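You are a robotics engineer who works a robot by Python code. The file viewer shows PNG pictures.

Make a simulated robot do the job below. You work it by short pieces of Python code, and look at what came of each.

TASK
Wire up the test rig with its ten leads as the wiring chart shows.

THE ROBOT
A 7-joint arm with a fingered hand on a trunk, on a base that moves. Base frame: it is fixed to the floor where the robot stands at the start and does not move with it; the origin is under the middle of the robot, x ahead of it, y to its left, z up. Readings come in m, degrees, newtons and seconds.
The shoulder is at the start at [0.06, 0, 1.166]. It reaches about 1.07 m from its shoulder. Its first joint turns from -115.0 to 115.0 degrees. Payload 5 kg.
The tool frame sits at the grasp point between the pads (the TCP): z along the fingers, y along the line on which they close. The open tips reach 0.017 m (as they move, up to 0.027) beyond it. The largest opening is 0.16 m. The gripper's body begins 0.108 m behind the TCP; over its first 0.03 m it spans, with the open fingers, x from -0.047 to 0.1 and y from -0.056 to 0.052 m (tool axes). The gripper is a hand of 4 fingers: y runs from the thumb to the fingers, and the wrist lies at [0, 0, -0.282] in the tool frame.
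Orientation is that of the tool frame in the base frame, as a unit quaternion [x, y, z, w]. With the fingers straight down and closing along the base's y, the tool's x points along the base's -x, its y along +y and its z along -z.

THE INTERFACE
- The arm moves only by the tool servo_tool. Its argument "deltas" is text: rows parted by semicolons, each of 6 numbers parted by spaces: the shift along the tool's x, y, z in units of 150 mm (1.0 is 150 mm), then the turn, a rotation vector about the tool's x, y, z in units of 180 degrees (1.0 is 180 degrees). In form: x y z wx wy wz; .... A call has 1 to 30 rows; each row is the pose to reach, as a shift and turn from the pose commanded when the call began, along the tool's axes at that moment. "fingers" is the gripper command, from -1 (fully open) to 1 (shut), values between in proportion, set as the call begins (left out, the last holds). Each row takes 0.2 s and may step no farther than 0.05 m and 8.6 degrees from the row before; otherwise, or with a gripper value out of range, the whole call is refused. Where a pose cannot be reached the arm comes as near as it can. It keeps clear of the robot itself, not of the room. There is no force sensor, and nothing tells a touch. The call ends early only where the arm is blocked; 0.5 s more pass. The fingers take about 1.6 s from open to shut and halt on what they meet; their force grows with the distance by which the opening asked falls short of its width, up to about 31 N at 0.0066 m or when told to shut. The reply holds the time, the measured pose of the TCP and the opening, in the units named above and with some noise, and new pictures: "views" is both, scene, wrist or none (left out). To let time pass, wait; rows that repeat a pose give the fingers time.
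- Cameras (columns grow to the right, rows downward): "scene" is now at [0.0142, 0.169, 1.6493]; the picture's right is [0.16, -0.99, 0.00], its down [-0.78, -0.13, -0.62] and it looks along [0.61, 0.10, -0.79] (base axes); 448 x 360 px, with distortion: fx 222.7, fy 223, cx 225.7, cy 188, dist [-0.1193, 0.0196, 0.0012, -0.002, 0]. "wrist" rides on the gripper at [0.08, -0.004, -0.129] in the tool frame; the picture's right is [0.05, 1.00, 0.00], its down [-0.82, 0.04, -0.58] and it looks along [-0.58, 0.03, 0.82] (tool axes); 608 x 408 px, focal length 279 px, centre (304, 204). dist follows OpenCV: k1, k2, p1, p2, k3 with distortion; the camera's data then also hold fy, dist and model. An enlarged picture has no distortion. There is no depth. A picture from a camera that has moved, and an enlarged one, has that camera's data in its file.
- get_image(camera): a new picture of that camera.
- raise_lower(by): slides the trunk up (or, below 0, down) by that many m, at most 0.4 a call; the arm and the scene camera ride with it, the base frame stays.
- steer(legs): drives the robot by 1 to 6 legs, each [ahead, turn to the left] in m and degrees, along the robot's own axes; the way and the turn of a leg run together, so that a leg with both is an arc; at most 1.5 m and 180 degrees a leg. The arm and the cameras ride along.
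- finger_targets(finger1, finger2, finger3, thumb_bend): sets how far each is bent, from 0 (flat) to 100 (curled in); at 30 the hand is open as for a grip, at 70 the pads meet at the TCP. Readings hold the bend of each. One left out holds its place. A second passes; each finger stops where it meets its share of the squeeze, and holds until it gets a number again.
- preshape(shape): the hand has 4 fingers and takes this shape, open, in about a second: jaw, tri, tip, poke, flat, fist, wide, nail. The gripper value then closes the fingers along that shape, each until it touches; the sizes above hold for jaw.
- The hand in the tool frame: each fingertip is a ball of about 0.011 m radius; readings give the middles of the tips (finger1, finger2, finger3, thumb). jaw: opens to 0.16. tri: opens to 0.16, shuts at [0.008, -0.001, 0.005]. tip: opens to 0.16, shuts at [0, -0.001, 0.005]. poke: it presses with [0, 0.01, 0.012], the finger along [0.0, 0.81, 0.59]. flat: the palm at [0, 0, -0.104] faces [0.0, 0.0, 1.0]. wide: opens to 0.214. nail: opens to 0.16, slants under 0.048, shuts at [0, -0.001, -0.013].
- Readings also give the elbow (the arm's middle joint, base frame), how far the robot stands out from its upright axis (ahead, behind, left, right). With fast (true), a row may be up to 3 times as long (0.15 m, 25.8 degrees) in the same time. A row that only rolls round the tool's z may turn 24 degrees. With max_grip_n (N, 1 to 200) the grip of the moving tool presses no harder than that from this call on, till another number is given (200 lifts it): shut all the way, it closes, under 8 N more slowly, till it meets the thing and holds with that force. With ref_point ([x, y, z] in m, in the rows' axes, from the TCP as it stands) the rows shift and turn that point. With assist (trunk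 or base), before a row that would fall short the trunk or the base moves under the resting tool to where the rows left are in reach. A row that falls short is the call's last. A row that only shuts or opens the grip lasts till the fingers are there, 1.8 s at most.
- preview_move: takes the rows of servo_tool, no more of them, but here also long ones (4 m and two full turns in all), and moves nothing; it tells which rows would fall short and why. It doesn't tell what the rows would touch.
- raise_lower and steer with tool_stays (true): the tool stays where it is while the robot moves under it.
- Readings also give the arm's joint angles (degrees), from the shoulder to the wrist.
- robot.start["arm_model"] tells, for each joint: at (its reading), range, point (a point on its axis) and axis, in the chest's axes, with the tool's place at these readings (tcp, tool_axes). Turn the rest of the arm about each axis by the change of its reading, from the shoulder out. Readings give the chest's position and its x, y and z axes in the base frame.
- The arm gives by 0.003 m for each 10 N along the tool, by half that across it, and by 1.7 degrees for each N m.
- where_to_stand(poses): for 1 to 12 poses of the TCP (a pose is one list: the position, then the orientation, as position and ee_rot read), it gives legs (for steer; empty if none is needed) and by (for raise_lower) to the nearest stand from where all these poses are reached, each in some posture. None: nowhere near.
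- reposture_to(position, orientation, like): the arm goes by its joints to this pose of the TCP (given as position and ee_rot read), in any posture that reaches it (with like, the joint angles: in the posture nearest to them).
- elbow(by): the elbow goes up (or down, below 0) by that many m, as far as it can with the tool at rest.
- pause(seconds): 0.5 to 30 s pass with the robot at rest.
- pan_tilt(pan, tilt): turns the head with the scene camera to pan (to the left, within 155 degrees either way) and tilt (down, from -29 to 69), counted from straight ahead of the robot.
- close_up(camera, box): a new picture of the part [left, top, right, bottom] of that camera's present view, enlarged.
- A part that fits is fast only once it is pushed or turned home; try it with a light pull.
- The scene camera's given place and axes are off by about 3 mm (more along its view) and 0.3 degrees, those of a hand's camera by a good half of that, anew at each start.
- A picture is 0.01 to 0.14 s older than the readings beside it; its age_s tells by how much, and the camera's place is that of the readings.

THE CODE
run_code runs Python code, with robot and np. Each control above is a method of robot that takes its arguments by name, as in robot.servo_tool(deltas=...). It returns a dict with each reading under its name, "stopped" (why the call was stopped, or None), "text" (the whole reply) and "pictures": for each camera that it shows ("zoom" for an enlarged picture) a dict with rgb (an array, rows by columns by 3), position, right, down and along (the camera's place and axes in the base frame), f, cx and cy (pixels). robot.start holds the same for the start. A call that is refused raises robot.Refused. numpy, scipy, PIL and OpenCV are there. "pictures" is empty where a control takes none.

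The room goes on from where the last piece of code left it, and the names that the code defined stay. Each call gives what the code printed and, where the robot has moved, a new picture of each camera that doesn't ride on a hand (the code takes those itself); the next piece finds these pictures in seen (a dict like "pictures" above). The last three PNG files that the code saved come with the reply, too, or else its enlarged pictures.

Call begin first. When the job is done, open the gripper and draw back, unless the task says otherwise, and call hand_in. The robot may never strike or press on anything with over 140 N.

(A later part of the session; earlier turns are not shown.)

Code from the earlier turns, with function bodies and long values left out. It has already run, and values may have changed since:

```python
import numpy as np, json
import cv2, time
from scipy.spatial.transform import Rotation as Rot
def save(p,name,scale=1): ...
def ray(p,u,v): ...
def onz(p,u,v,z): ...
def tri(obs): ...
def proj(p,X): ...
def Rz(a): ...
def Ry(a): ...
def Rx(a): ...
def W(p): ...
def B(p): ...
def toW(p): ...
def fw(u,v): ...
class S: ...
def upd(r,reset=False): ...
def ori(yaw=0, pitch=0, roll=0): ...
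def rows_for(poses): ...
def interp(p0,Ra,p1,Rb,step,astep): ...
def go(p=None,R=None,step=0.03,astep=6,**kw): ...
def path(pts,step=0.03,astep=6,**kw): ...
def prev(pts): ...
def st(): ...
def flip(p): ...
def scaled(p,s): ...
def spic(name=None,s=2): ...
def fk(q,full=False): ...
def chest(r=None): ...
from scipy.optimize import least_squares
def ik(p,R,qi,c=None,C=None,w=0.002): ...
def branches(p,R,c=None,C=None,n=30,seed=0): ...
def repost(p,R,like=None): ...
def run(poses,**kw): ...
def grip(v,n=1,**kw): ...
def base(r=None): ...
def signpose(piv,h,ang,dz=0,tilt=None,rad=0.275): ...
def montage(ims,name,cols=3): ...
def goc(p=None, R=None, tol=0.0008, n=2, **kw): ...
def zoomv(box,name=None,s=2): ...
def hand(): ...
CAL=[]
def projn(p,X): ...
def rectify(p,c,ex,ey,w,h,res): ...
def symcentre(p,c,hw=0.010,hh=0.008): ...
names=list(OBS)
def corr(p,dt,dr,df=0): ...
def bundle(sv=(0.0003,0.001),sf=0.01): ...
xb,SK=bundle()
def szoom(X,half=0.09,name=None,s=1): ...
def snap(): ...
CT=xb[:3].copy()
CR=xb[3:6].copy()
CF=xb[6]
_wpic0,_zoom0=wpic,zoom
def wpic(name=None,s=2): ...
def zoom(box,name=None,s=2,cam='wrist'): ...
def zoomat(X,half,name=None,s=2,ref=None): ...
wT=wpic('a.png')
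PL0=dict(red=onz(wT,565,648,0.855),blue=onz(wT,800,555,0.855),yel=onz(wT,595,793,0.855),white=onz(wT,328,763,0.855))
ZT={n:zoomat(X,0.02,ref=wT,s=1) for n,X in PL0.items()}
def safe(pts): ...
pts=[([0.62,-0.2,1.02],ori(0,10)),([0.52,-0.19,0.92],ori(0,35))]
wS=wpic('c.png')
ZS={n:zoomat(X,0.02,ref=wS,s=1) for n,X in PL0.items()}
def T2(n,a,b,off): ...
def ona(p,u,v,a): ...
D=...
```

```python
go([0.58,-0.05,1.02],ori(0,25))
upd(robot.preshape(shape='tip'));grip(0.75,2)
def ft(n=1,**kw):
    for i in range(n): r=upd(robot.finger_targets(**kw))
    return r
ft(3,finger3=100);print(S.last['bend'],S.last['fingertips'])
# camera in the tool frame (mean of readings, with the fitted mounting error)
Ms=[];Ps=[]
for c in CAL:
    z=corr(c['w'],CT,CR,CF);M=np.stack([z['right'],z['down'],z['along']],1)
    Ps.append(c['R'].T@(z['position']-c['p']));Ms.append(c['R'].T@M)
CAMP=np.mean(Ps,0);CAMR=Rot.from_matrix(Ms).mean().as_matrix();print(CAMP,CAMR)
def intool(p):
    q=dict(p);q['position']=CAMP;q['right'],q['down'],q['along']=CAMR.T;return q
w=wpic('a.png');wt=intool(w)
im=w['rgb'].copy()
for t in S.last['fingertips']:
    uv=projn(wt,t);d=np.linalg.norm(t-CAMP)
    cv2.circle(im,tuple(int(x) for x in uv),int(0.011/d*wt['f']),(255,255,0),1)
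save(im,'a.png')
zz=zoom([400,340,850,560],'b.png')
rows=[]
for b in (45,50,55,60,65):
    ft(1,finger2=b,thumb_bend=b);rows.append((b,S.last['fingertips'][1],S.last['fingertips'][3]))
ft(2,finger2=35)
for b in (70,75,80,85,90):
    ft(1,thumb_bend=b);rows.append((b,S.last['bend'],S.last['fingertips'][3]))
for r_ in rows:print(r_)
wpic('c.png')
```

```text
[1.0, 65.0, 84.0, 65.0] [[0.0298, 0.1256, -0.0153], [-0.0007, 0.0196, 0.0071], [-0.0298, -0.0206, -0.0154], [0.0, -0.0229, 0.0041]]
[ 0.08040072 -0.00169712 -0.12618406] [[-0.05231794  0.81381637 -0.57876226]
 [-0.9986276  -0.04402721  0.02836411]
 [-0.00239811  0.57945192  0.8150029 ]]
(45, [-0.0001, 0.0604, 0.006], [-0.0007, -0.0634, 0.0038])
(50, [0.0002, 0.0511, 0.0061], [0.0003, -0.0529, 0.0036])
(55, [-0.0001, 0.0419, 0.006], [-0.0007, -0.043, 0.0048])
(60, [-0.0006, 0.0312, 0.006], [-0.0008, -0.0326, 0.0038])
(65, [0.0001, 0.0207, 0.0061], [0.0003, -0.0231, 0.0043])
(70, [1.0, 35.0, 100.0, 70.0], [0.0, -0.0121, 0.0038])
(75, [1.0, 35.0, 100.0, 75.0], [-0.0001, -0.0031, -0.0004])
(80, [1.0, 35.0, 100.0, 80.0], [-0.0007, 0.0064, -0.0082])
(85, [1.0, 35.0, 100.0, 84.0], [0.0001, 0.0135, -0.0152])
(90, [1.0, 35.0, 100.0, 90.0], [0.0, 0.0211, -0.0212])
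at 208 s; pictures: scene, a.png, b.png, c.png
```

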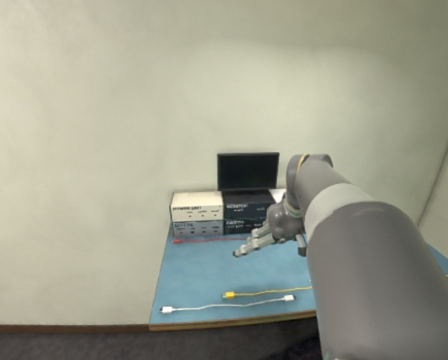

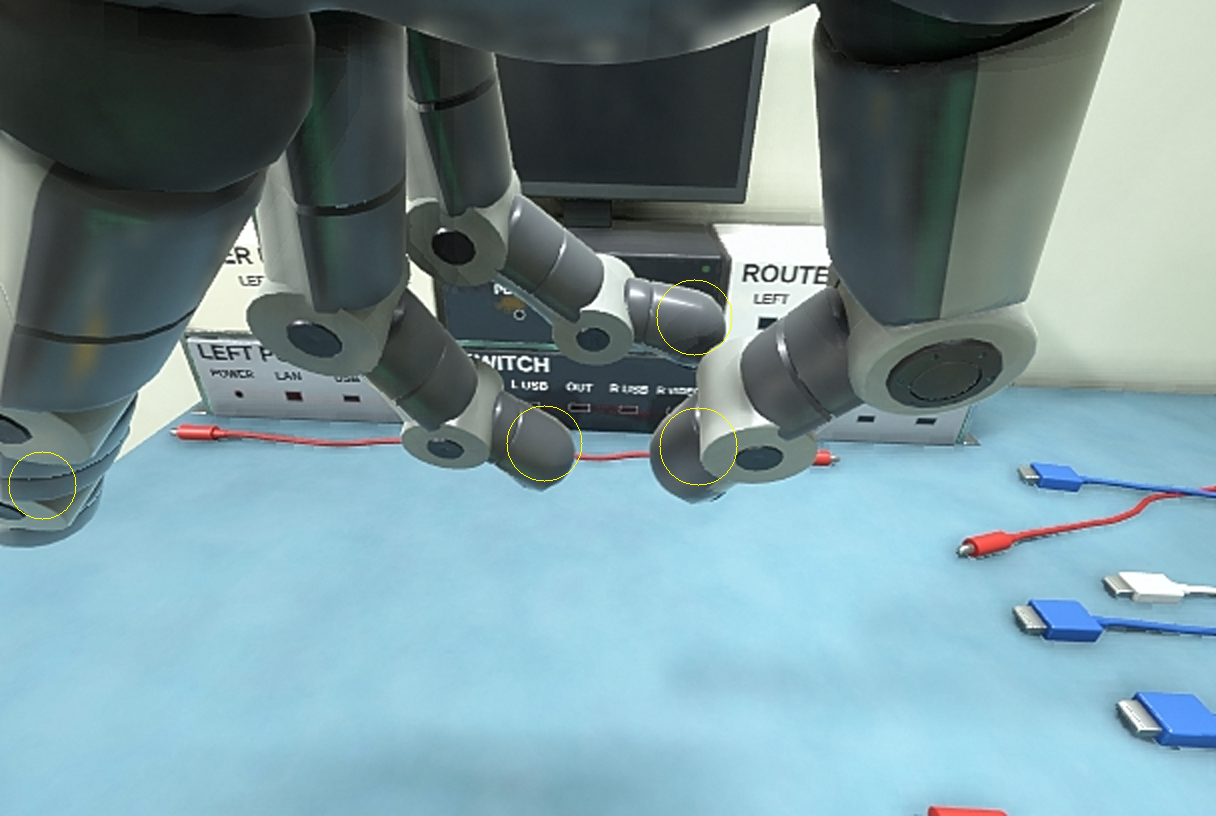

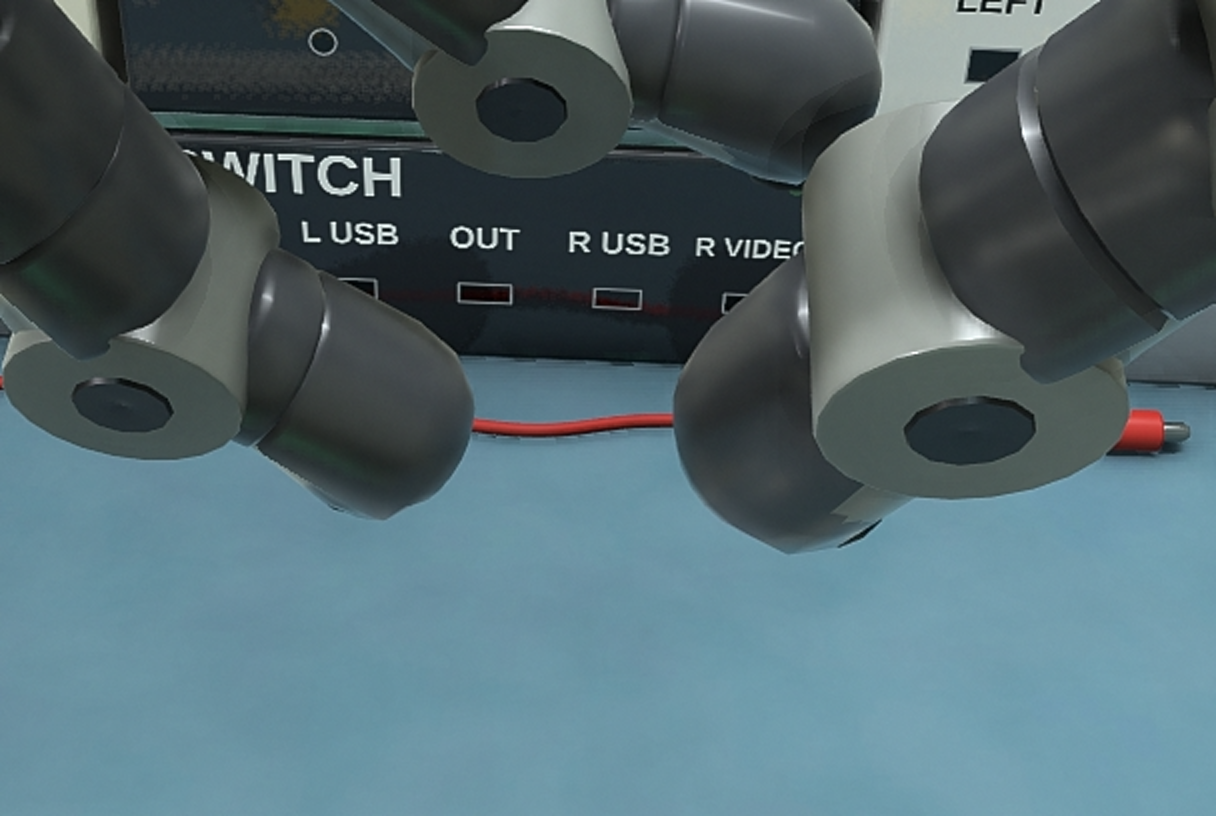

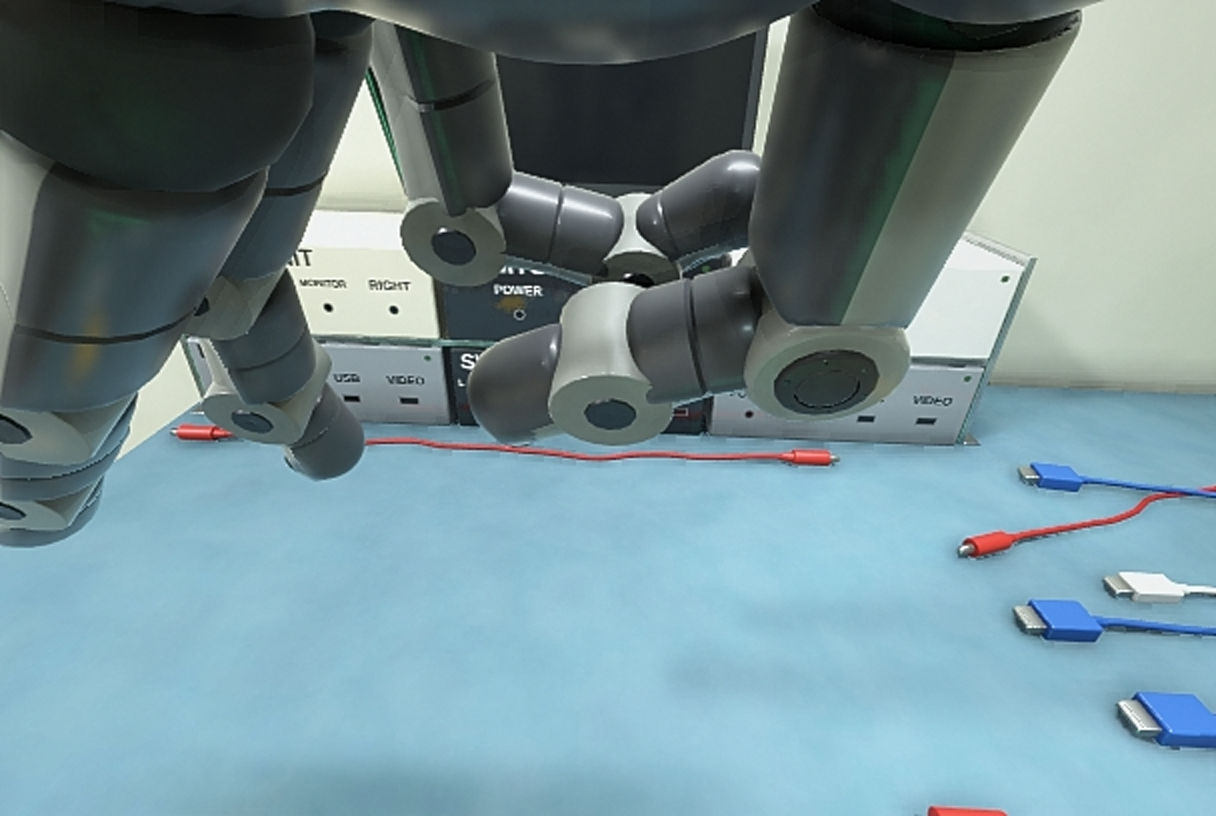

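```python
def onx(p,u,v,x):
    o,d=ray(p,u,v);return o+d*(x-o[0])/d[0]
for n,u,v,x in [('f2 DIP',446,449,0.012),('f2 PIP',314,340,0.014),('th DIP',760,458,0.015),('th PIP',945,375,0.018),('f3 PIP',453,246,-0.016),('f3 DIP100',633,280,-0.018),('f2 tip pt',544,490,0),('th tip pt',693,502,0)]:
    print(n,(onx(wt,u,v,x)*1000).round(1))
ft(2,thumb_bend=66);ft(2,finger2=66)
hc=spic()['position'];print(hc)
Pq=np.array([0.45,0.14,1.10]);xx=-(hc-Pq);xx[1]=0;xx/=np.linalg.norm(xx);zz_=np.array([0,1.,0]);Rq=np.stack([xx,np.cross(zz_,xx),zz_],1)
print([q.round(0) for q in branches(Pq,Rq,n=10)])
Rq2=Rq@Rz(180);print([q.round(0) for q in branches(Pq,Rq2,n=10)])
```

```text
f2 DIP [12.  40.9 -8.9]
f2 PIP [ 14.   55.4 -49.7]
th DIP [ 15.  -33.4 -16.6]
th PIP [ 18.  -56.4 -52. ]
f3 PIP [-16.   36.5 -47.9]
f3 DIP100 [-18.   -2.9 -38.4]
f2 tip pt [ 0.  22.2 34.7]
th tip pt [  0.  -25.8  38.1]
[0.0911419  0.14759121 1.4296    ]
[array([  3.,  -4., -19., 129.,  24., 137.,  44.]), array([   9.,   -4.,  -14.,  129.,  -52., -138.,  -33.])]
[array([  -8.,   -4.,  -30.,  129.,   25.,  135., -135.])]
at 212 s; pictures: scene
```

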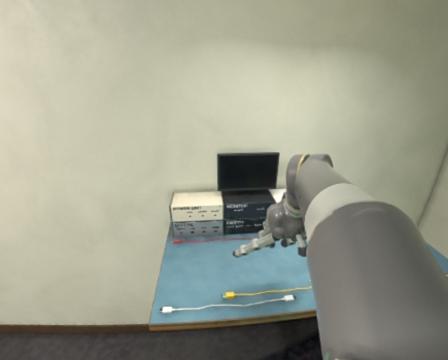

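```python
go([0.55,0.05,1.12],ori(0,10))
repost(Pq,Rq2,[-8,-4,-30,129,25,135,-135]);st()
robot.pan_tilt(pan=0,tilt=42)
def sideview():
    z=szoom(S.mp-0.02*S.mR[:,2],0.06,s=2)
    z=dict(z);z['position']=S.mR.T@(z['position']-S.mp)
    for k_ in('right','down','along'): z[k_]=S.mR.T@z[k_]
    im=rectify(z,[0,0,-0.015],[0,-1,0],[0,0,1],1200,600,0.0001)
    for t in (S.last['fingertips'][1],S.last['fingertips'][3]):
        cv2.circle(im,(int(600-t[1]*1e4),int(300+(t[2]+0.015)*1e4)),110,(255,255,0),1)
    for y in range(-6,7): cv2.line(im,(600+y*100,590),(600+y*100,600),(255,0,0),1)
    return im
i1=sideview();print(S.last['fingertips'])
upd(robot.preshape(shape='nail'));grip(0.77,3);print(S.last['fingertips'])
i2=sideview()
montage([i1,i2],'a.png',1)
```

```text
t 216.5 p [0.4497 0.1385 1.1001] err mm [-0.3 -1.5  0.1] rot err [0. 0. 0.] w 0.1341 q [-5.1, -3.4, -27.9, 129.3, 23.6, 136.5, -137.4] trunk [-0.515, 0.475]
[[0.0298, 0.1256, -0.0153], [0.0004, 0.0185, 0.005], [-0.029, -0.0252, -0.0521], [-0.0006, -0.0196, 0.0043]]
[[0.0294, 0.1237, -0.0148], [0.0004, 0.0192, -0.0116], [-0.03, 0.125, -0.0146], [0.0004, -0.0221, -0.0143]]
at 222 s; pictures: scene, a.png
```

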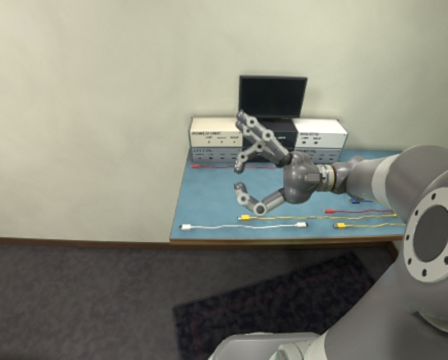

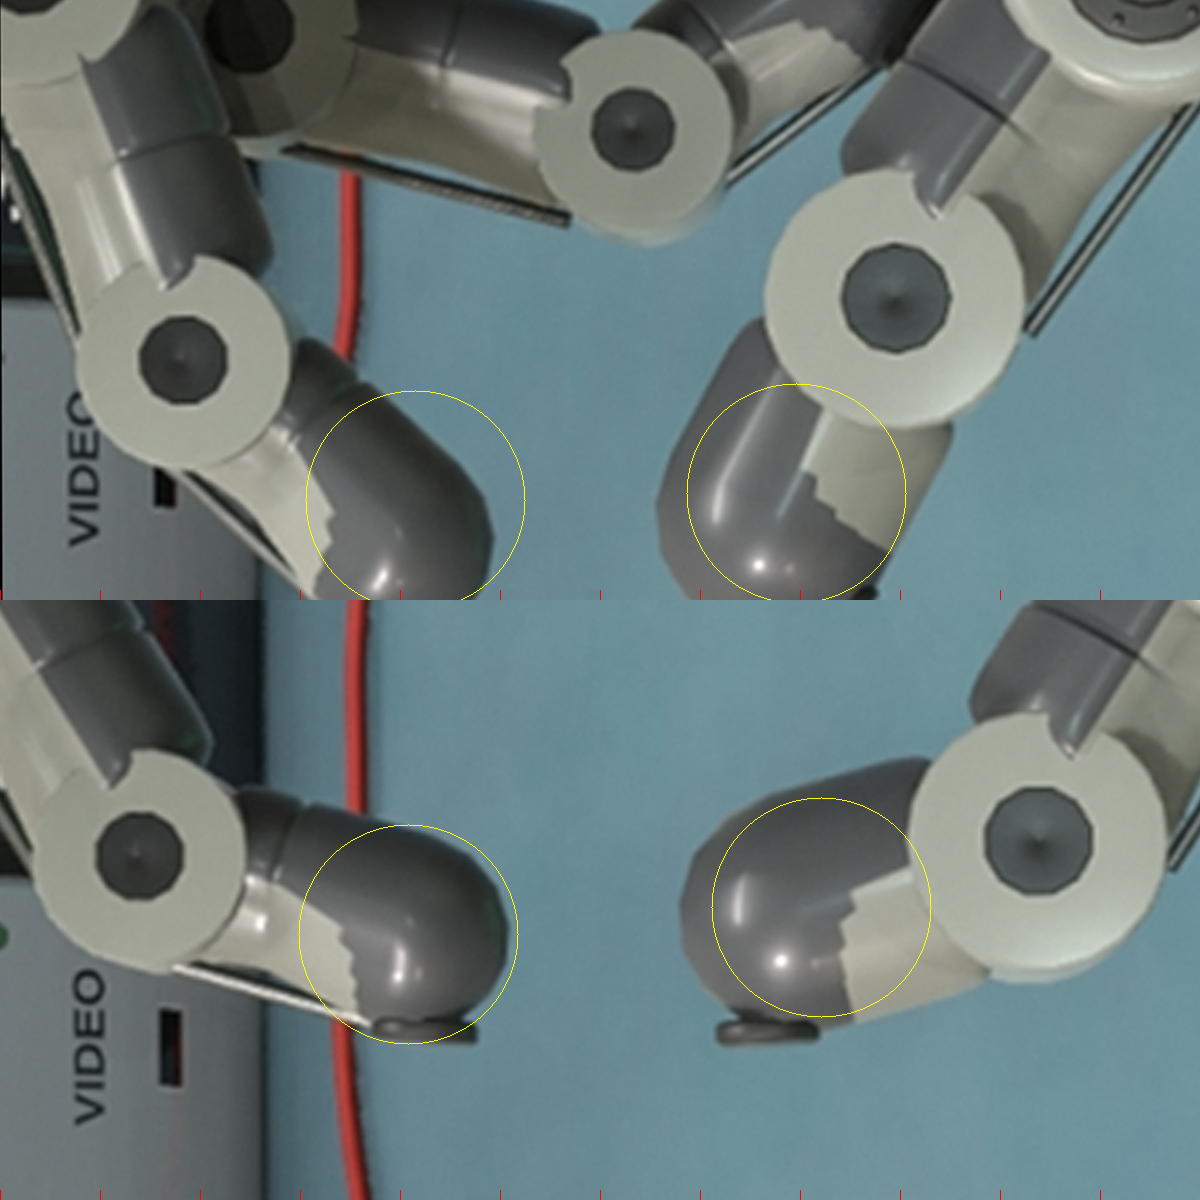

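```python
Xs=np.array([SK[n] for n in names]);pf=np.polyfit(Xs[:,1],Xs[:,0],1);print(pf,(Xs[:,0]-np.polyval(pf,Xs[:,1])).round(4))
FYAW=-np.degrees(np.arctan(pf[0]));FR=Rz(FYAW);FO=np.array([pf[1],0,0.0]);print(FYAW)
def F2W(x): return FO+np.asarray(x,float)@FR.T     # face frame: x into the rig (0 on the face), y left, z up
def W2F(x): return (np.asarray(x,float)-FO)@FR
SF={n:W2F(SK[n]) for n in names}
for n in names:
    SF[n][0]=0; SF[n][2]=0.8731 if SF[n][2]<0.9 else 0.9511
print({n:round(SF[n][1]*1000,1) for n in names})
Vb=xb[7:7+6*len(CAL)].reshape(-1,6)
RES=0.0002;MW,MH=3200,850;MC=np.array([0,-0.0125,0.925])
def hp(g,s1=1.0,s2=5): 
    g=np.log(g.astype(np.float32)+20); return cv2.GaussianBlur(g,(0,0),s1)-cv2.GaussianBlur(g,(0,0),s2)
acc=np.zeros((MH,MW,3));wt_=np.zeros((MH,MW))+1e-9
for i,c in enumerate(CAL):
    p=corr(corr(c['z'],CT,CR,CF),Vb[i,:3],Vb[i,3:])
    im=rectify(p,F2W(MC),-FR[:,1],[0,0,-1],MW,MH,RES)
    m=np.zeros_like(p['rgb']);m[8:-8,85:-100]=255;m[430:-8,8:-100]=255
    q=dict(p);q['rgb']=cv2.GaussianBlur(cv2.erode(m,np.ones((31,31))),(0,0),7);mk=rectify(q,F2W(MC),-FR[:,1],[0,0,-1],MW,MH,RES)[...,0]/255.
    wgt=mk*(1 if i in(0,2,3,5,7) else 0.02)
    acc+=im*wgt[...,None];wt_+=wgt
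MOS=(acc/wt_[...,None]).clip(0,255).astype(np.uint8)
save(cv2.resize(MOS,(1600,425),interpolation=cv2.INTER_AREA),'a.png')
```

```text
[-0.01120794  0.85199004] [ 0.0001  0.0001  0.0001  0.     -0.0001 -0.0001 -0.0001 -0.0001 -0.0001
 -0.0001 -0.0001  0.      0.0001  0.      0.0003  0.0002  0.0002  0.0001
  0.     -0.0005]
0.6421407410345402
{'PU_L': np.float64(228.0), 'PU_M': np.float64(177.9), 'PU_R': np.float64(127.7), 'LP_P': np.float64(270.0), 'LP_L': np.float64(223.8), 'LP_U': np.float64(175.7), 'LP_V': np.float64(127.6), 'SW_LV': np.float64(67.5), 'SW_LU': np.float64(27.5), 'M_P': np.float64(32.6), 'SW_O': np.float64(-12.4), 'M_V': np.float64(-57.4), 'SW_RU': np.float64(-52.5), 'SW_RV': np.float64(-92.5), 'R_L': np.float64(-152.5), 'RP_P': np.float64(-150.5), 'RP_L': np.float64(-196.6), 'RP_U': np.float64(-244.6), 'R_R': np.float64(-202.5), 'RP_V': np.float64(-292.4)}
at 222 s; pictures: a.png
```

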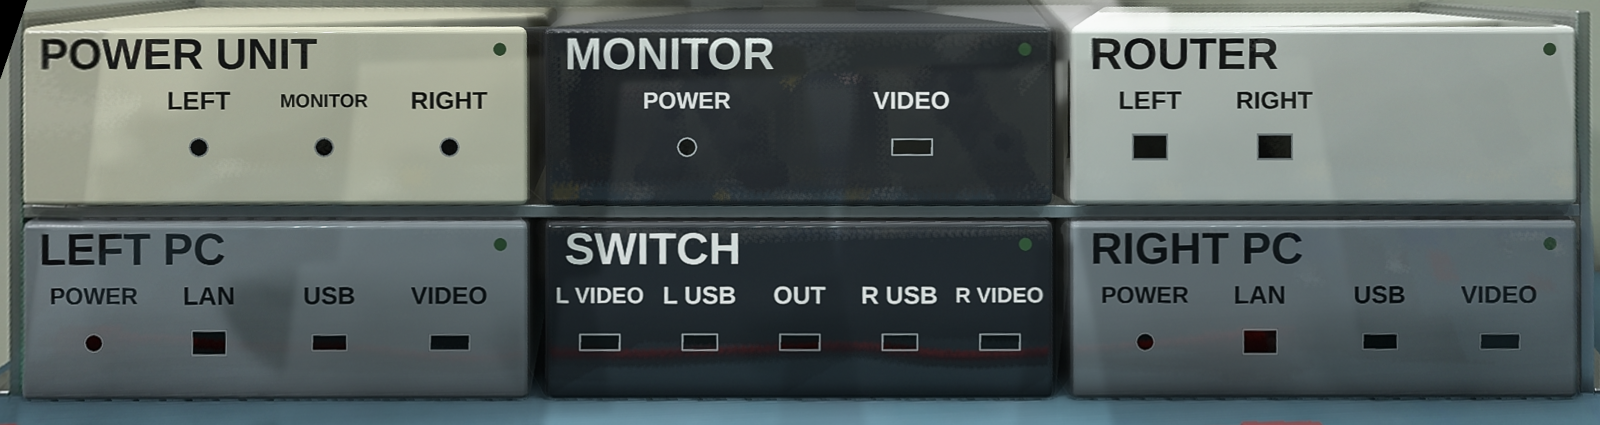

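```python
from scipy.ndimage import map_coordinates, gaussian_filter1d
MH_=hp(MOS[...,1])
FEAT=[]
for n in names:
    y,z=SF[n][1:]
    FEAT.append((n,y,z,0.010,0.0065))
    for dy in(-0.007,0.007): FEAT.append((n+'_t',y+dy,z+0.0185,0.008,0.0055))
for y0,y1,zz_ in[(0.290,0.182,0.9885),(0.081,-0.002,0.9885),(-0.129,-0.203,0.9885),(0.290,0.218,0.9105),(0.081,0.012,0.9105),(-0.129,-0.213,0.9105)]:
    for y in np.arange(y0-0.009,y1+0.005,-0.018): FEAT.append(('title',y,zz_,0.010,0.008))
for y in (0.1075,-0.1025,-0.3125):
    for zz_ in (0.9903,0.9123): FEAT.append(('led',y,zz_,0.005,0.005))
def match(p,srch=0.004,thr=0.65):
    out=[];h,w=p['rgb'].shape[:2];m=int(srch/RES)
    for n,y,z,hw,hh in FEAT:
        i=int(round((MC[1]-y)/RES+(MW-1)/2));j=int(round((MC[2]-z)/RES+(MH-1)/2))
        y=MC[1]-(i-(MW-1)/2)*RES;z=MC[2]-(j-(MH-1)/2)*RES
        a,b=int(hw/RES),int(hh/RES)
        cs=np.array([F2W([0,y+s*hw,z+t*hh]) for s in(-1,1) for t in(-1,1)])
        if ((cs-p['position'])@p['along']).min()<0.03: continue
        uv=projn(p,cs)
        if uv.min()<3 or uv[:,0].max()>w-3 or uv[:,1].max()>h-3: continue
        im=hp(rectify(p,F2W([0,y,z]),-FR[:,1],[0,0,-1],2*(a+m+12)+1,2*(b+m+12)+1,RES)[...,1])[12:-12,12:-12]
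        cc=cv2.matchTemplate(im,MH_[j-b:j+b+1,i-a:i+a+1],cv2.TM_CCOEFF_NORMED)
        jj,ii=np.unravel_index(cc.argmax(),cc.shape)
        if cc.max()<thr or min(ii,jj)<1 or max(ii,jj)>=2*m: continue
        sp=lambda l,c,r:0.5*(l-r)/(l-2*c+r)
        di=ii-m+sp(*cc[jj,ii-1:ii+2]);dj=jj-m+sp(*cc[jj-1:jj+2,ii])
        out.append((n,F2W([0,y,z]),projn(p,F2W([0,y-di*RES,z-dj*RES])),cc.max()))
    return out
def locate(pics,verbose=False,sp=0.0012,sr=0.0022):
    ms=[match(p) for p in pics];N=sum(map(len,ms))
    if N<2: print('locate: too few',N); return np.zeros(3),np.zeros(3),N
    def f(x):
        r=[]
        for p,m in zip(pics,ms):
            if not m: continue
            q=corr(p,x[:3],x[3:]);X=np.array([a[1] for a in m]);uv=np.array([a[2] for a in m])
            d=(X-q['position'])@q['along'];sig=np.hypot(0.00008,0.35*d/min(q['f'],3400))
            r+=list(((projn(q,X)-uv)*(d/q['f']/sig)[:,None]).ravel())
        return np.r_[r,x[:3]/sp,x[3:]/sr]
    s=least_squares(f,np.zeros(6),x_scale=1e-3,loss='soft_l1',f_scale=1.5)
    if verbose: print('locate n',N,'rms',np.sqrt(np.mean(s.fun[:-6]**2)).round(2),(s.x[:3]*1e3).round(2),np.degrees(s.x[3:]).round(2))
    return s.x[:3],s.x[3:],N
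for c in CAL[:4]: locate([corr(c['w'],CT,CR,CF),corr(c['z'],CT,CR,CF)],True)
DIM=dict(blue=dict(L=.027,W=.020,H=.011,T=.009,w=.014,h=.0045),white=dict(L=.026,W=.016,H=.0085,T=.010,w=.012,h=.0045),yel=dict(L=.024,W=.0145,H=.0125,T=.013,w=.0117,h=.008),red=dict(L=.028,W=.012,H=.012,T=.009,w=.0055,h=.0055))
def scalar(rgb,kind):
    x=rgb.astype(np.float32);R_,G,B_=x[...,0],x[...,1],x[...,2]
    if kind=='blue': return np.clip((B_-G)/(B_+15),0,0.5)*250+0.3*np.clip(B_-G,0,80)
    if kind=='red': return np.clip((R_-G)/(R_+15),-0.0,0.6)*200
    if kind=='yel': return np.clip((G-B_)/(G+15),0,0.65)*200
    return R_-1.0*np.clip(B_-R_,0,255)
RR=0.001
def samples(kind,P,R,cam,D=None,ds=0.0012):
    # returns list of (point in plug frame, tangent, outward normal, type); type 0 outline, 1 inner edge
    D=D or DIM[kind];o=R.T@(cam-P);out=[]
    if kind!='red':
        c=np.array([-D['L']/2,0,0]);hf=np.array([D['L'],D['W'],D['H']])/2-RR;h0=np.array([DIM[kind][k] for k in 'LWH'])/2-RR
        for ax in range(3):
            a1,a2=[k for k in range(3) if k!=ax]
            for s1 in(-1,1):
                for s2 in(-1,1):
                    n=max(3,int(2*h0[ax]/ds))
                    for t in np.linspace(-0.92,0.92,n):
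                        out.append(('e',ax,a1,a2,s1,s2,t))
    else:
        for s in(-1,1):
            for t in np.linspace(0.06,0.94,20): out.append(('s',s,t))
        for e in(0,1):
            for a in np.arange(0,360,12): out.append(('c',e,a))
    return out
def sample3d(kind,sm,o,D):
    # o: camera in the plug frame.  -> point, outward normal, type or None
    if sm[0]=='e':
        _,ax,a1,a2,s1,s2,t=sm
        c=np.array([-D['L']/2,0,0]);hf=np.array([D['L'],D['W'],D['H']])/2-RR
        x=c.copy();x[ax]+=t*hf[ax];x[a1]+=s1*hf[a1];x[a2]+=s2*hf[a2]
        v=o-x;f1=s1*v[a1]>RR;f2=s2*v[a2]>RR
        nm=np.zeros(3);nm[a1]=s1;nm[a2]=s2;nm/=2**.5
        e=np.zeros(3);e[ax]=1
        n=np.cross(e,v);n/=np.linalg.norm(n)
        if f1 and f2:
            return x+RR*nm,n,e,(1 if min(s1*v[a1],s2*v[a2])>0.2*np.linalg.norm(v) else -1)
        if n@nm<0:n=-n
        return x+RR*n,n,e,(0 if f1!=f2 else -1)
    r=D['W']/2
    if sm[0]=='s':
        _,s,t=sm;x=np.array([-t*D['L'],0,0]);v=o-x;v[0]=0;d=np.linalg.norm(v);v/=d
        n=s*np.cross([1,0,0],v);n=n*np.sqrt(1-(r/d)**2)+v*r/d
        return x+r*n,n,np.array([1.,0,0]),0
    _,e,a=sm;rad=np.array([0,np.cos(np.radians(a)),np.sin(np.radians(a))]);sx=1 if e==0 else -1
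    rr=0.0002 if e==0 else RR
    x=np.array([-rr if e==0 else -D['L']+rr,0,0])+(r-rr)*rad;v=o-x
    tg=np.cross([1,0,0],rad);f1=sx*v[0]>0;f2=rad@v>0
    nm=(rad+[sx,0,0])/2**.5;n=np.cross(tg,v);n/=np.linalg.norm(n)
    if f1 and f2: return x+rr*nm,n,tg,(1 if min(sx*v[0],rad@v)>0.2*np.linalg.norm(v) else -1)
    if n@nm<0:n=-n
    return x+rr*n,n,tg,(0 if f1!=f2 else -1)
def seg_dist(o,X,a,b):
    # least distance between the sight line o-X and the segment a-b
    ts=np.linspace(0,1,8)[:,None];Q=a+(b-a)*ts;d=X-o;L=np.linalg.norm(d);d=d/L
    s=np.clip((Q-o)@d,0,L);return np.linalg.norm(Q-o-s[:,None]*d,axis=1).min()
def fitplug(pics,kind,P,R,mode='free',occ=(),dims=False,srch=(0.003,0.0015,0.0008,0.0005),prior=None,inner=0.3,draw=None,verbose=True):
    P=np.array(P,float);R=np.array(R);D=dict(DIM[kind]);P0,R0_=P.copy(),R.copy()
    sc=[cv2.GaussianBlur(scalar(p['rgb'],kind),(0,0),0.8) for p in pics]
    gr=[cv2.GaussianBlur(p['rgb'].astype(np.float32).mean(2),(0,0),1.2) for p in pics]
    SM=samples(kind,P,R,P+1)
    for sr in srch:
        M=[]
        for ip,p in enumerate(pics):
            o=R.T@(p['position']-P);h,w=sc[ip].shape
            for sm in SM:
                x,n,tg,ty=sample3d(kind,sm,o,D)
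                if ty<0 or (ty==1 and (inner==0 or sr>0.0016)): continue
                X=P+R@x
                if any(seg_dist(p['position'],X,a,b)<r for a,b,r in occ): continue
                if x[0]<-D['L']+0.002 or True:
                    if seg_dist(o,x,np.array([-D['L']-0.002,0,0]),np.array([-D['L']-0.03,0,-0.002]))<0.0042: continue
                    if ty==1 and x[0]>-0.002: continue
                    if o[0]>-0.03 and x[0]>-0.002 and o[0]>0.003 and abs(x[1])<D['w']/2+0.002 and x[2]<0: continue
                uv=projn(p,X);t2=projn(p,X+R@tg*1e-4)-uv
                if np.linalg.norm(t2)<1e-9: continue
                t2/=np.linalg.norm(t2);n2=np.array([-t2[1],t2[0]])
                if n2@(projn(p,X+R@n*1e-4)-uv)<0:n2=-n2
                mpp=((X-p['position'])@p['along'])/p['f']
                k=int(sr/mpp)+3
                if min(uv)<k or uv[0]>w-k or uv[1]>h-k: continue
                ss=np.arange(-k,k+1.);tt=np.linspace(-1,1,5)*0.0004/mpp
                pts=uv+ss[:,None,None]*n2+tt[None,:,None]*t2
                pr=map_coordinates((sc if ty==0 else gr)[ip],[pts[...,1],pts[...,0]],order=1).mean(1)
                sg=max(0.8,(0.00008 if ty==0 else 0.0003)/mpp)
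                g=-gaussian_filter1d(pr,sg,order=1,mode='nearest')*sg*2.5
                if ty==1:g=abs(g)
                i=int(np.argmax(g*np.exp(-0.5*(ss/k)**2)))
                if i<1 or i>=len(g)-1 or g[i]<(14 if ty==0 else 6): continue
                den=g[i-1]-2*g[i]+g[i+1];off=ss[i]+(np.clip(0.5*(g[i-1]-g[i+1])/den,-1,1) if den<0 else 0)
                M.append((ip,sm,uv+off*n2,n2,mpp,1.0 if ty==0 else inner))
        if len(M)<8: print('fit: too few edges',len(M)); return P0,R0_,dict(n=0,rms=9,inl=0)
        def unpack(z):
            Dn=dict(D)
            if dims:
                Dn['L']+=z[6];Dn['W']+=z[7];Dn['H']=Dn['H']+z[8] if kind!='red' else Dn['W']
            if mode=='table':
                return P+[z[0],z[1],0],Rz(np.degrees(z[5]/0.02))@R,Dn
            return P+z[:3],R@Rot.from_rotvec(z[3:6]/0.02).as_matrix(),Dn
        def f(z):
            Pn,Rn,Dn=unpack(z);r=[]
            os_=[Rn.T@(p['position']-Pn) for p in pics]
            for ip,sm,uv,n2,mpp,wg in M:
                x=sample3d(kind,sm,os_[ip],Dn)[0]
                r.append(wg*((projn(pics[ip],Pn+Rn@x)-uv)@n2)*mpp/0.00005)
            pr_=prior or (0.01,20)
            e=Rot.from_matrix(R0_.T@Rn).as_rotvec(degrees=True)
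            if kind=='red': e[0]*=20
            return np.r_[r,(Pn-P0)/pr_[0],e/pr_[1],z/0.02]
        s=least_squares(f,np.zeros(9 if dims else 6),x_scale=1e-3,diff_step=None,loss='cauchy',f_scale=max(1.0,sr/0.00005/8),max_nfev=12)
        P,R,D=unpack(s.x)
    res=s.fun[:len(M)];inl=abs(res)<2.5
    info=dict(n=len(M),inl=int(inl.sum()),rms=round(float(np.sqrt(np.mean(res[inl]**2))*0.05),3))
    if dims: info['D']={k:round(D[k]*1000,2) for k in 'LWH'}
    if draw is not None:
        for ip,p in enumerate(pics):
            im=p['rgb'].copy();drawplug(im,p,kind,P,R,D)
            for m,ok in zip(M,inl):
                if m[0]==ip: cv2.circle(im,tuple(int(round(x)) for x in m[2]),2,(0,255,0) if ok else (255,0,255),-1)
            draw.append(im)
    return P,R,info
def drawplug(im,p,kind,P,R,D=None,col=(255,160,0),body=False):
    D=D or DIM[kind]
    def ln(a,b):
        uv=projn(p,P+np.array([a,b])@R.T);cv2.line(im,tuple(int(x*16) for x in uv[0]),tuple(int(x*16) for x in uv[1]),col,1,cv2.LINE_AA,4)
    def ring(x,w,h):
        if kind=='red': q=[(x,w/2*np.cos(a),w/2*np.sin(a)) for a in np.linspace(0,2*np.pi,17)]
        else: q=[(x,w/2*a,h/2*b) for a,b in((1,1),(1,-1),(-1,-1),(-1,1),(1,1))]
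        for a,b in zip(q,q[1:]):ln(a,b)
        return q
    a=ring(D['T']-0.0022,D['w'],D['h']);ring(D['T'],D['w']-0.002,D['h']-0.0025)
    ring(-D['L']-0.0095,0.005,0.005) if kind=='red' else None
    if kind!='red':
        for q in a: ln((0,q[1],q[2]),q)
    if body:
        a=ring(0,D['W'],D['H']);b=ring(-D['L'],D['W'],D['H'])
        if kind!='red':
            for u,v in zip(a,b):ln(u,v)
init=dict(red=([0.570,-0.1766,0.856],90),blue=([0.620,-0.2945,0.8555],90),yel=([0.5085,-0.196,0.8563],90),white=([0.5147,-0.094,0.8543],-90))
dr=[]
for n,(P,yw) in init.items():
    t=time.time();P1,R1,info=fitplug([ZT[n],ZS[n]],n,P,Rz(yw),dims=True,draw=dr)
    print(n,P1.round(4),Rot.from_matrix(R1).as_euler('ZYX',degrees=True).round(1),info,round(time.time()-t,1))
montage(dr,'a.png',2)
```

```text
locate n 80 rms 0.8 [ 0.32 -0.17  0.27] [ 0.14 -0.07 -0.  ]
locate n 93 rms 0.86 [ 0.21  0.59 -0.27] [ 0.08 -0.01  0.01]
locate n 66 rms 0.85 [-0.11  0.75 -0.33] [ 0.05  0.11 -0.05]
locate n 63 rms 0.85 [0.34 0.07 0.02] [0.07 0.03 0.06]
red [ 0.5701 -0.1765  0.8562] [90.6 -0.   0.4] {'n': 124, 'inl': 101, 'rms': 0.032, 'D': {'L': np.float64(26.88), 'W': np.float64(11.7), 'H': np.float64(11.7)}} 6.7
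blue [ 0.6201 -0.2943  0.8558] [90.8  0.2 -0.2] {'n': 141, 'inl': 117, 'rms': 0.029, 'D': {'L': np.float64(27.38), 'W': np.float64(19.88), 'H': np.float64(10.43)}} 4.7
yel [ 0.51   -0.1966  0.8548] [90.5  0.  12.7] {'n': 103, 'inl': 83, 'rms': 0.022, 'D': {'L': np.float64(23.82), 'W': np.float64(10.43), 'H': np.float64(16.37)}} 3.8
white [ 0.5149 -0.0937  0.8551] [-88.2  -0.1   2.2] {'n': 147, 'inl': 115, 'rms': 0.031, 'D': {'L': np.float64(25.5), 'W': np.float64(16.07), 'H': np.float64(7.48)}} 6.0
at 222 s; pictures: a.png
```

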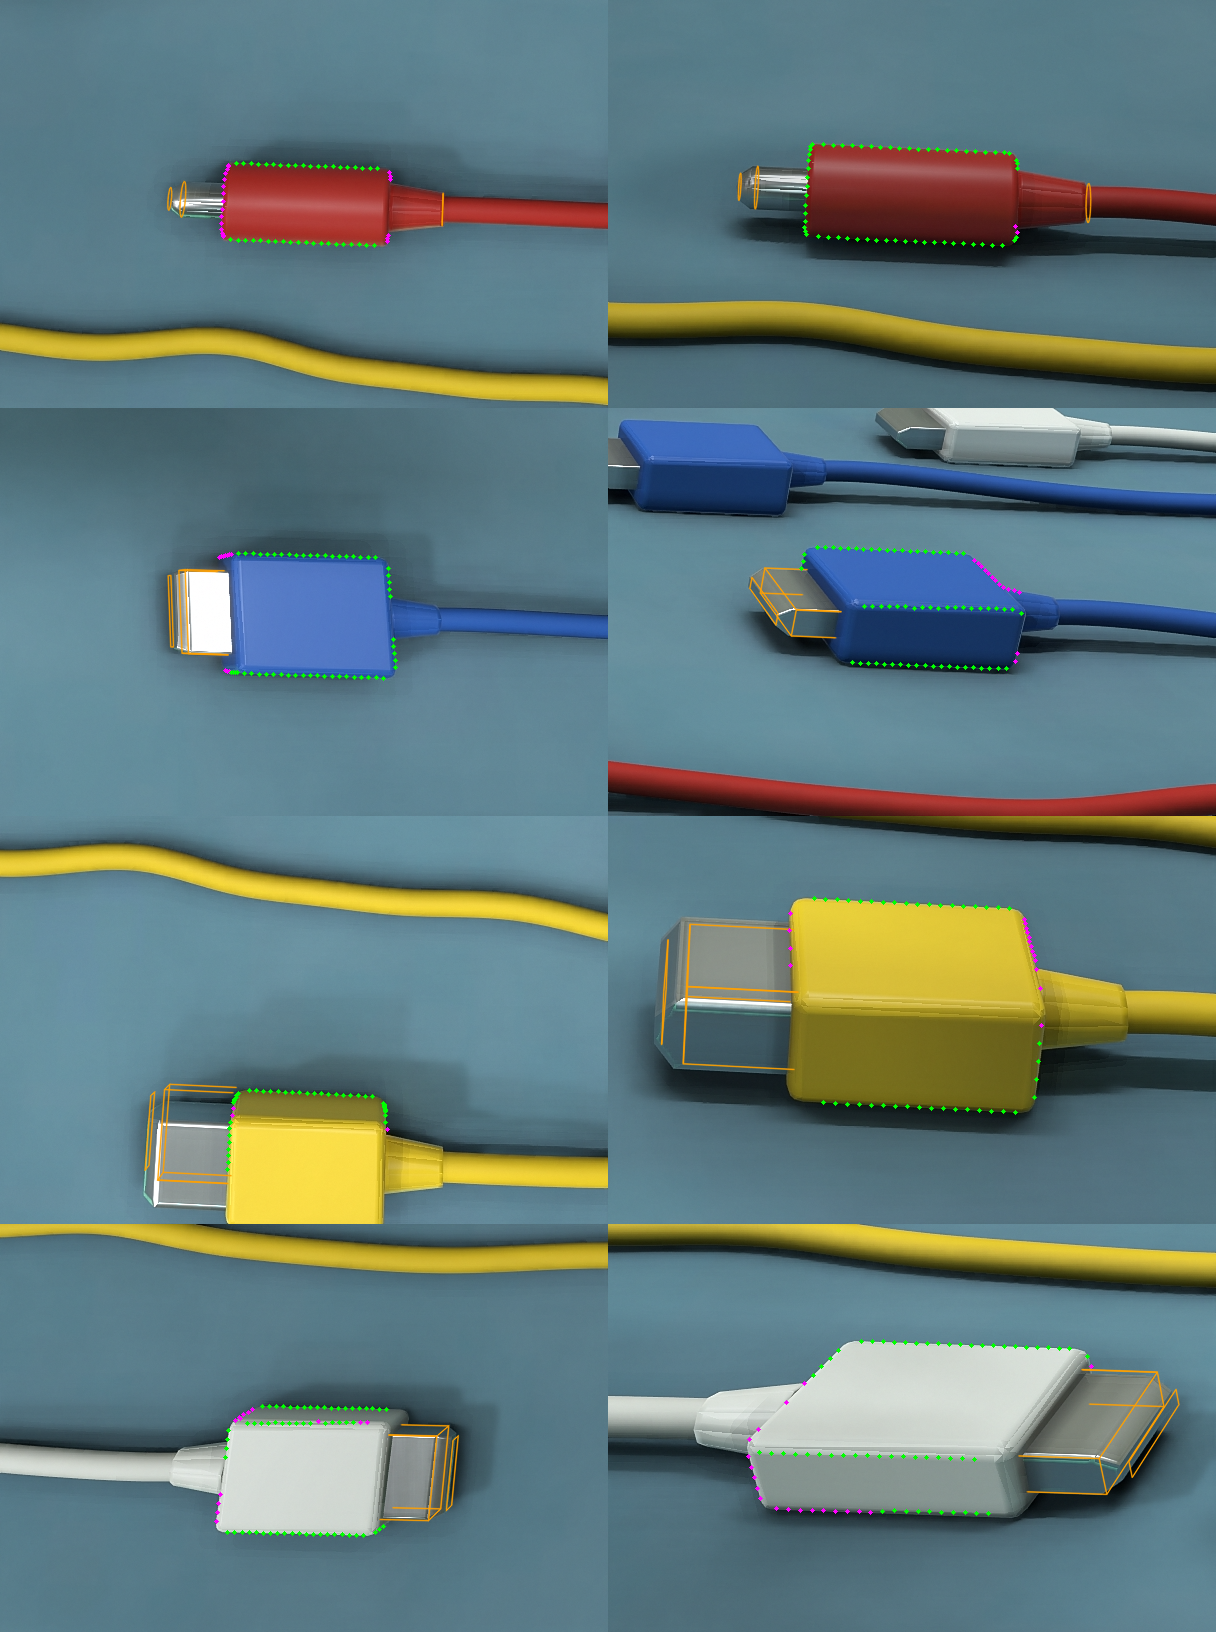

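```python
ZTAB=0.850
def ortho(pics,name=None,arange=(0.42,1.0),lrange=(0.36,-0.84),res=0.0008,z=0.855,masks=None):
    w=int((lrange[0]-lrange[1])/res);h=int((arange[1]-arange[0])/res)
    c=[np.mean(arange),np.mean(lrange),z];out=np.zeros((h,w,3),np.uint8)
    for i,p in enumerate(pics):
        im=rectify(p,c,[0,-1,0],[-1,0,0],w,h,res)
        q=dict(p);m=np.full(p['rgb'].shape,255,np.uint8)
        if masks: m[masks[i]]=0
        q['rgb']=m;mk=rectify(q,c,[0,-1,0],[-1,0,0],w,h,res)[...,0]>250
        out[mk]=im[mk]
    for l in np.arange(np.ceil(lrange[1]*10)/10,lrange[0],0.1):
        x=int((lrange[0]-l)/res);cv2.line(out,(x,h-25),(x,h),(255,255,0),1);cv2.putText(out,'%.1f'%l,(x+2,h-8),0,0.5,(255,255,0),1)
        for a in np.arange(np.ceil(arange[0]*10)/10,arange[1],0.1): cv2.drawMarker(out,(x,int((arange[1]-a)/res)),(255,0,255),0,7,1)
    for a in np.arange(np.ceil(arange[0]*10)/10,arange[1],0.1):
        y=int((arange[1]-a)/res);cv2.putText(out,'%.1f'%a,(2,y),0,0.5,(255,255,0),1)
    if name: save(out,name)
    S.om=(arange[1],lrange[0],res)
    return out
def om(x,y): return np.array([S.om[0]-y*S.om[2],S.om[1]-x*S.om[2]])
upd(robot.preshape(shape='wide'));grip(-1,1)
q,e=ik([0.52,-0.2,1.22],ori(-15,5),[15,0,0,90,-25,90,-120]);print(q.round(0),e)
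repost([0.52,-0.2,1.22],ori(-15,5),q);st()
wO=wpic('b.png');ortho([wO],'a.png');
```

```text
[  23.    8.   -6.   54.  -58.  148. -162.] 0.0006392206046501622
t 226.8 p [ 0.5199 -0.2013  1.2209] err mm [-0.1 -1.3  0.9] rot err [0. 0. 0.] w 0.2141 q [22.3, 7.4, -6.5, 56.4, -56.0, 145.3, -160.5] trunk [-0.515, 0.475]
at 227 s; pictures: scene, b.png, a.png
```

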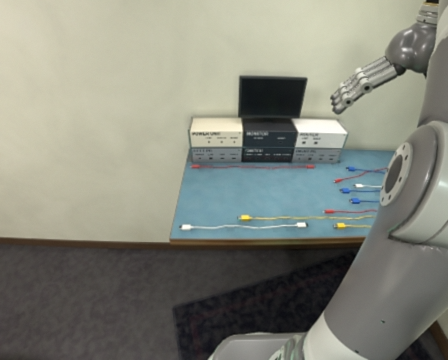

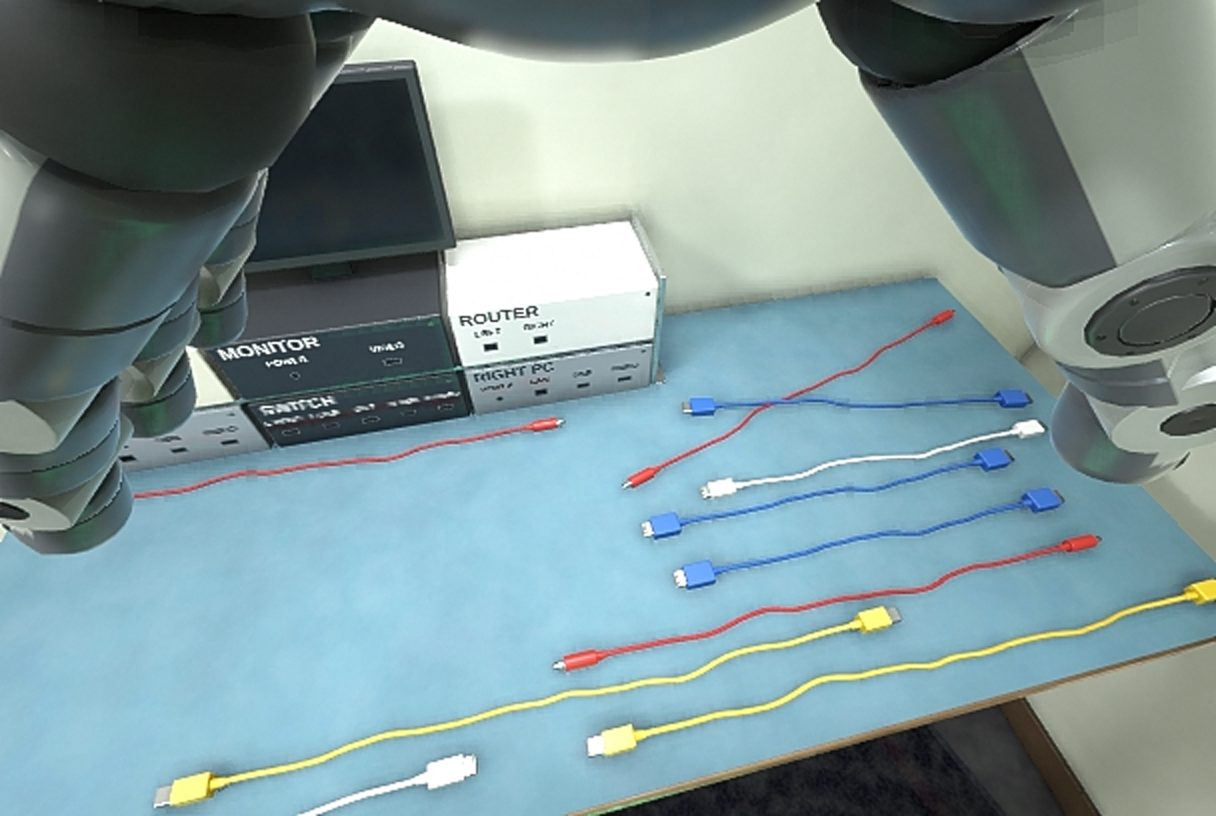

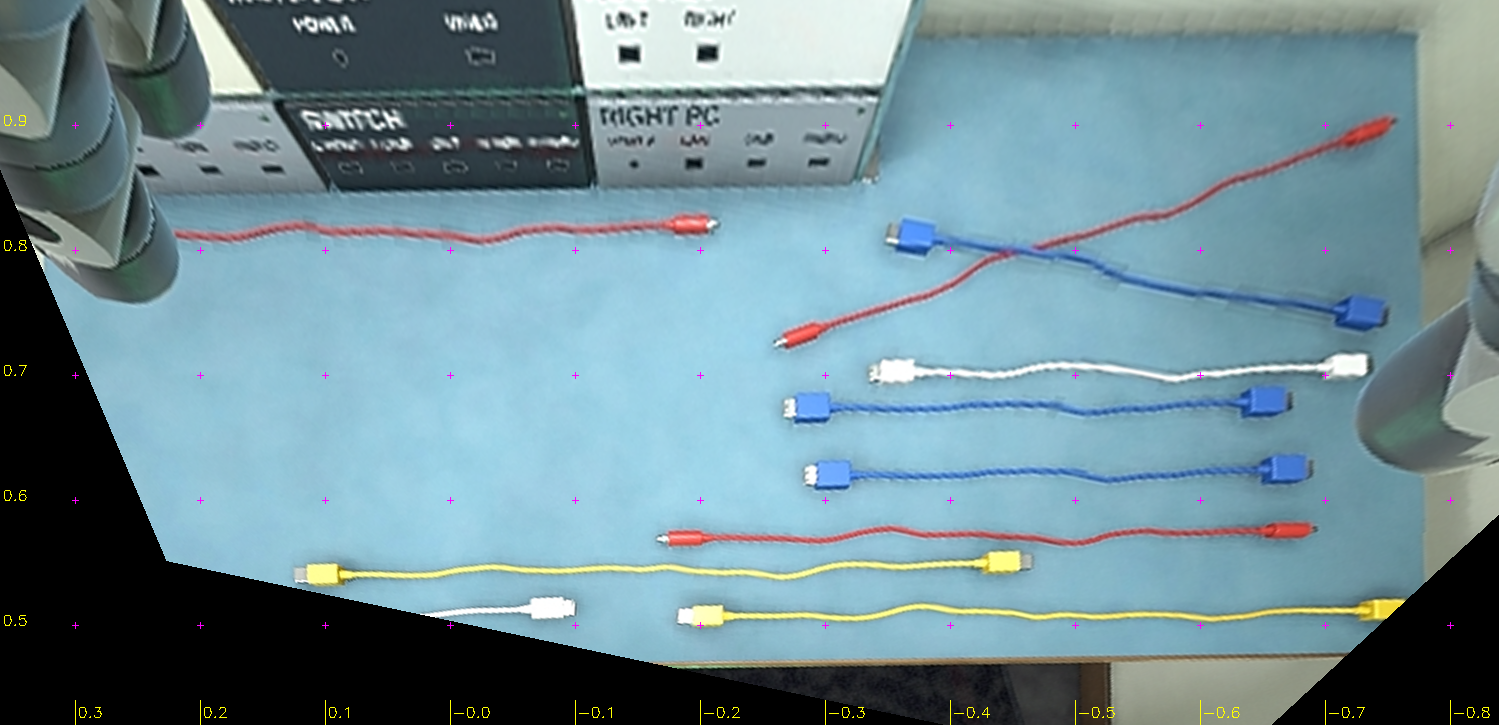

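```python
THETA,ROLL=33,3
PIN=np.array([0,-0.001,0.005])
def gori(yaw,th=None,roll=None): return ori(yaw,THETA if th is None else th,ROLL if roll is None else roll)
def pinpose(X,R): return (np.array(X,float)-R@PIN,R)
def pinchshape(b=60):
    upd(robot.preshape(shape='tip'));grip(0.55,1)
    for k in range(6):
        ft(1,finger3=100,finger2=b,thumb_bend=b,finger1=0)
        if S.last['bend'][2]>=99: break
    print(S.last['bend'],S.last['fingertips'])
def occluders():
    f=np.array(S.last['fingertips']);
    return [(f[1],f[1]+[0,0.021,-0.017],0.0125),(f[3],f[3]+[0,-0.011,-0.021],0.0155),(f[3]+[0.008,-0.011,-0.021],f[3]+[0.008,-0.011,-0.021],0.0165)]
def toolpose(p):
    M=np.stack([p['right'],p['down'],p['along']],1);R=M@CAMR.T
    return p['position']-R@CAMP,R
def occW(p):
    t,R=toolpose(p);return [(t+R@a,t+R@b,r) for a,b,r in occluders()]
pinchshape(60)
tgt=np.array([0.626,-0.664,0.8625])
pts=[(np.array([0.60,-0.45,1.08]),gori(-60)),pinpose(tgt+[0,0,0.06],gori(-90)),pinpose(tgt+[0,0,0.03],gori(-90))]
if safe(pts): path(pts)
st()
w=wpic('a.png')
```

```text
[0.0, 60.0, 100.0, 60.0] [[0.0307, 0.1268, -0.0171], [0.0008, 0.03, 0.0068], [-0.0298, -0.025, -0.0525], [0.0001, -0.0334, 0.004]]
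t 241.3 p [ 0.6255 -0.6619  0.8961] err mm [-1.3 -0.6 -0.6] rot err [0.06 0.04 0.15] w 0.1489 q [37.6, 48.6, -19.5, 50.0, -24.4, 66.2, -62.1] trunk [-0.515, 0.475]
at 241 s; pictures: scene, a.png
```

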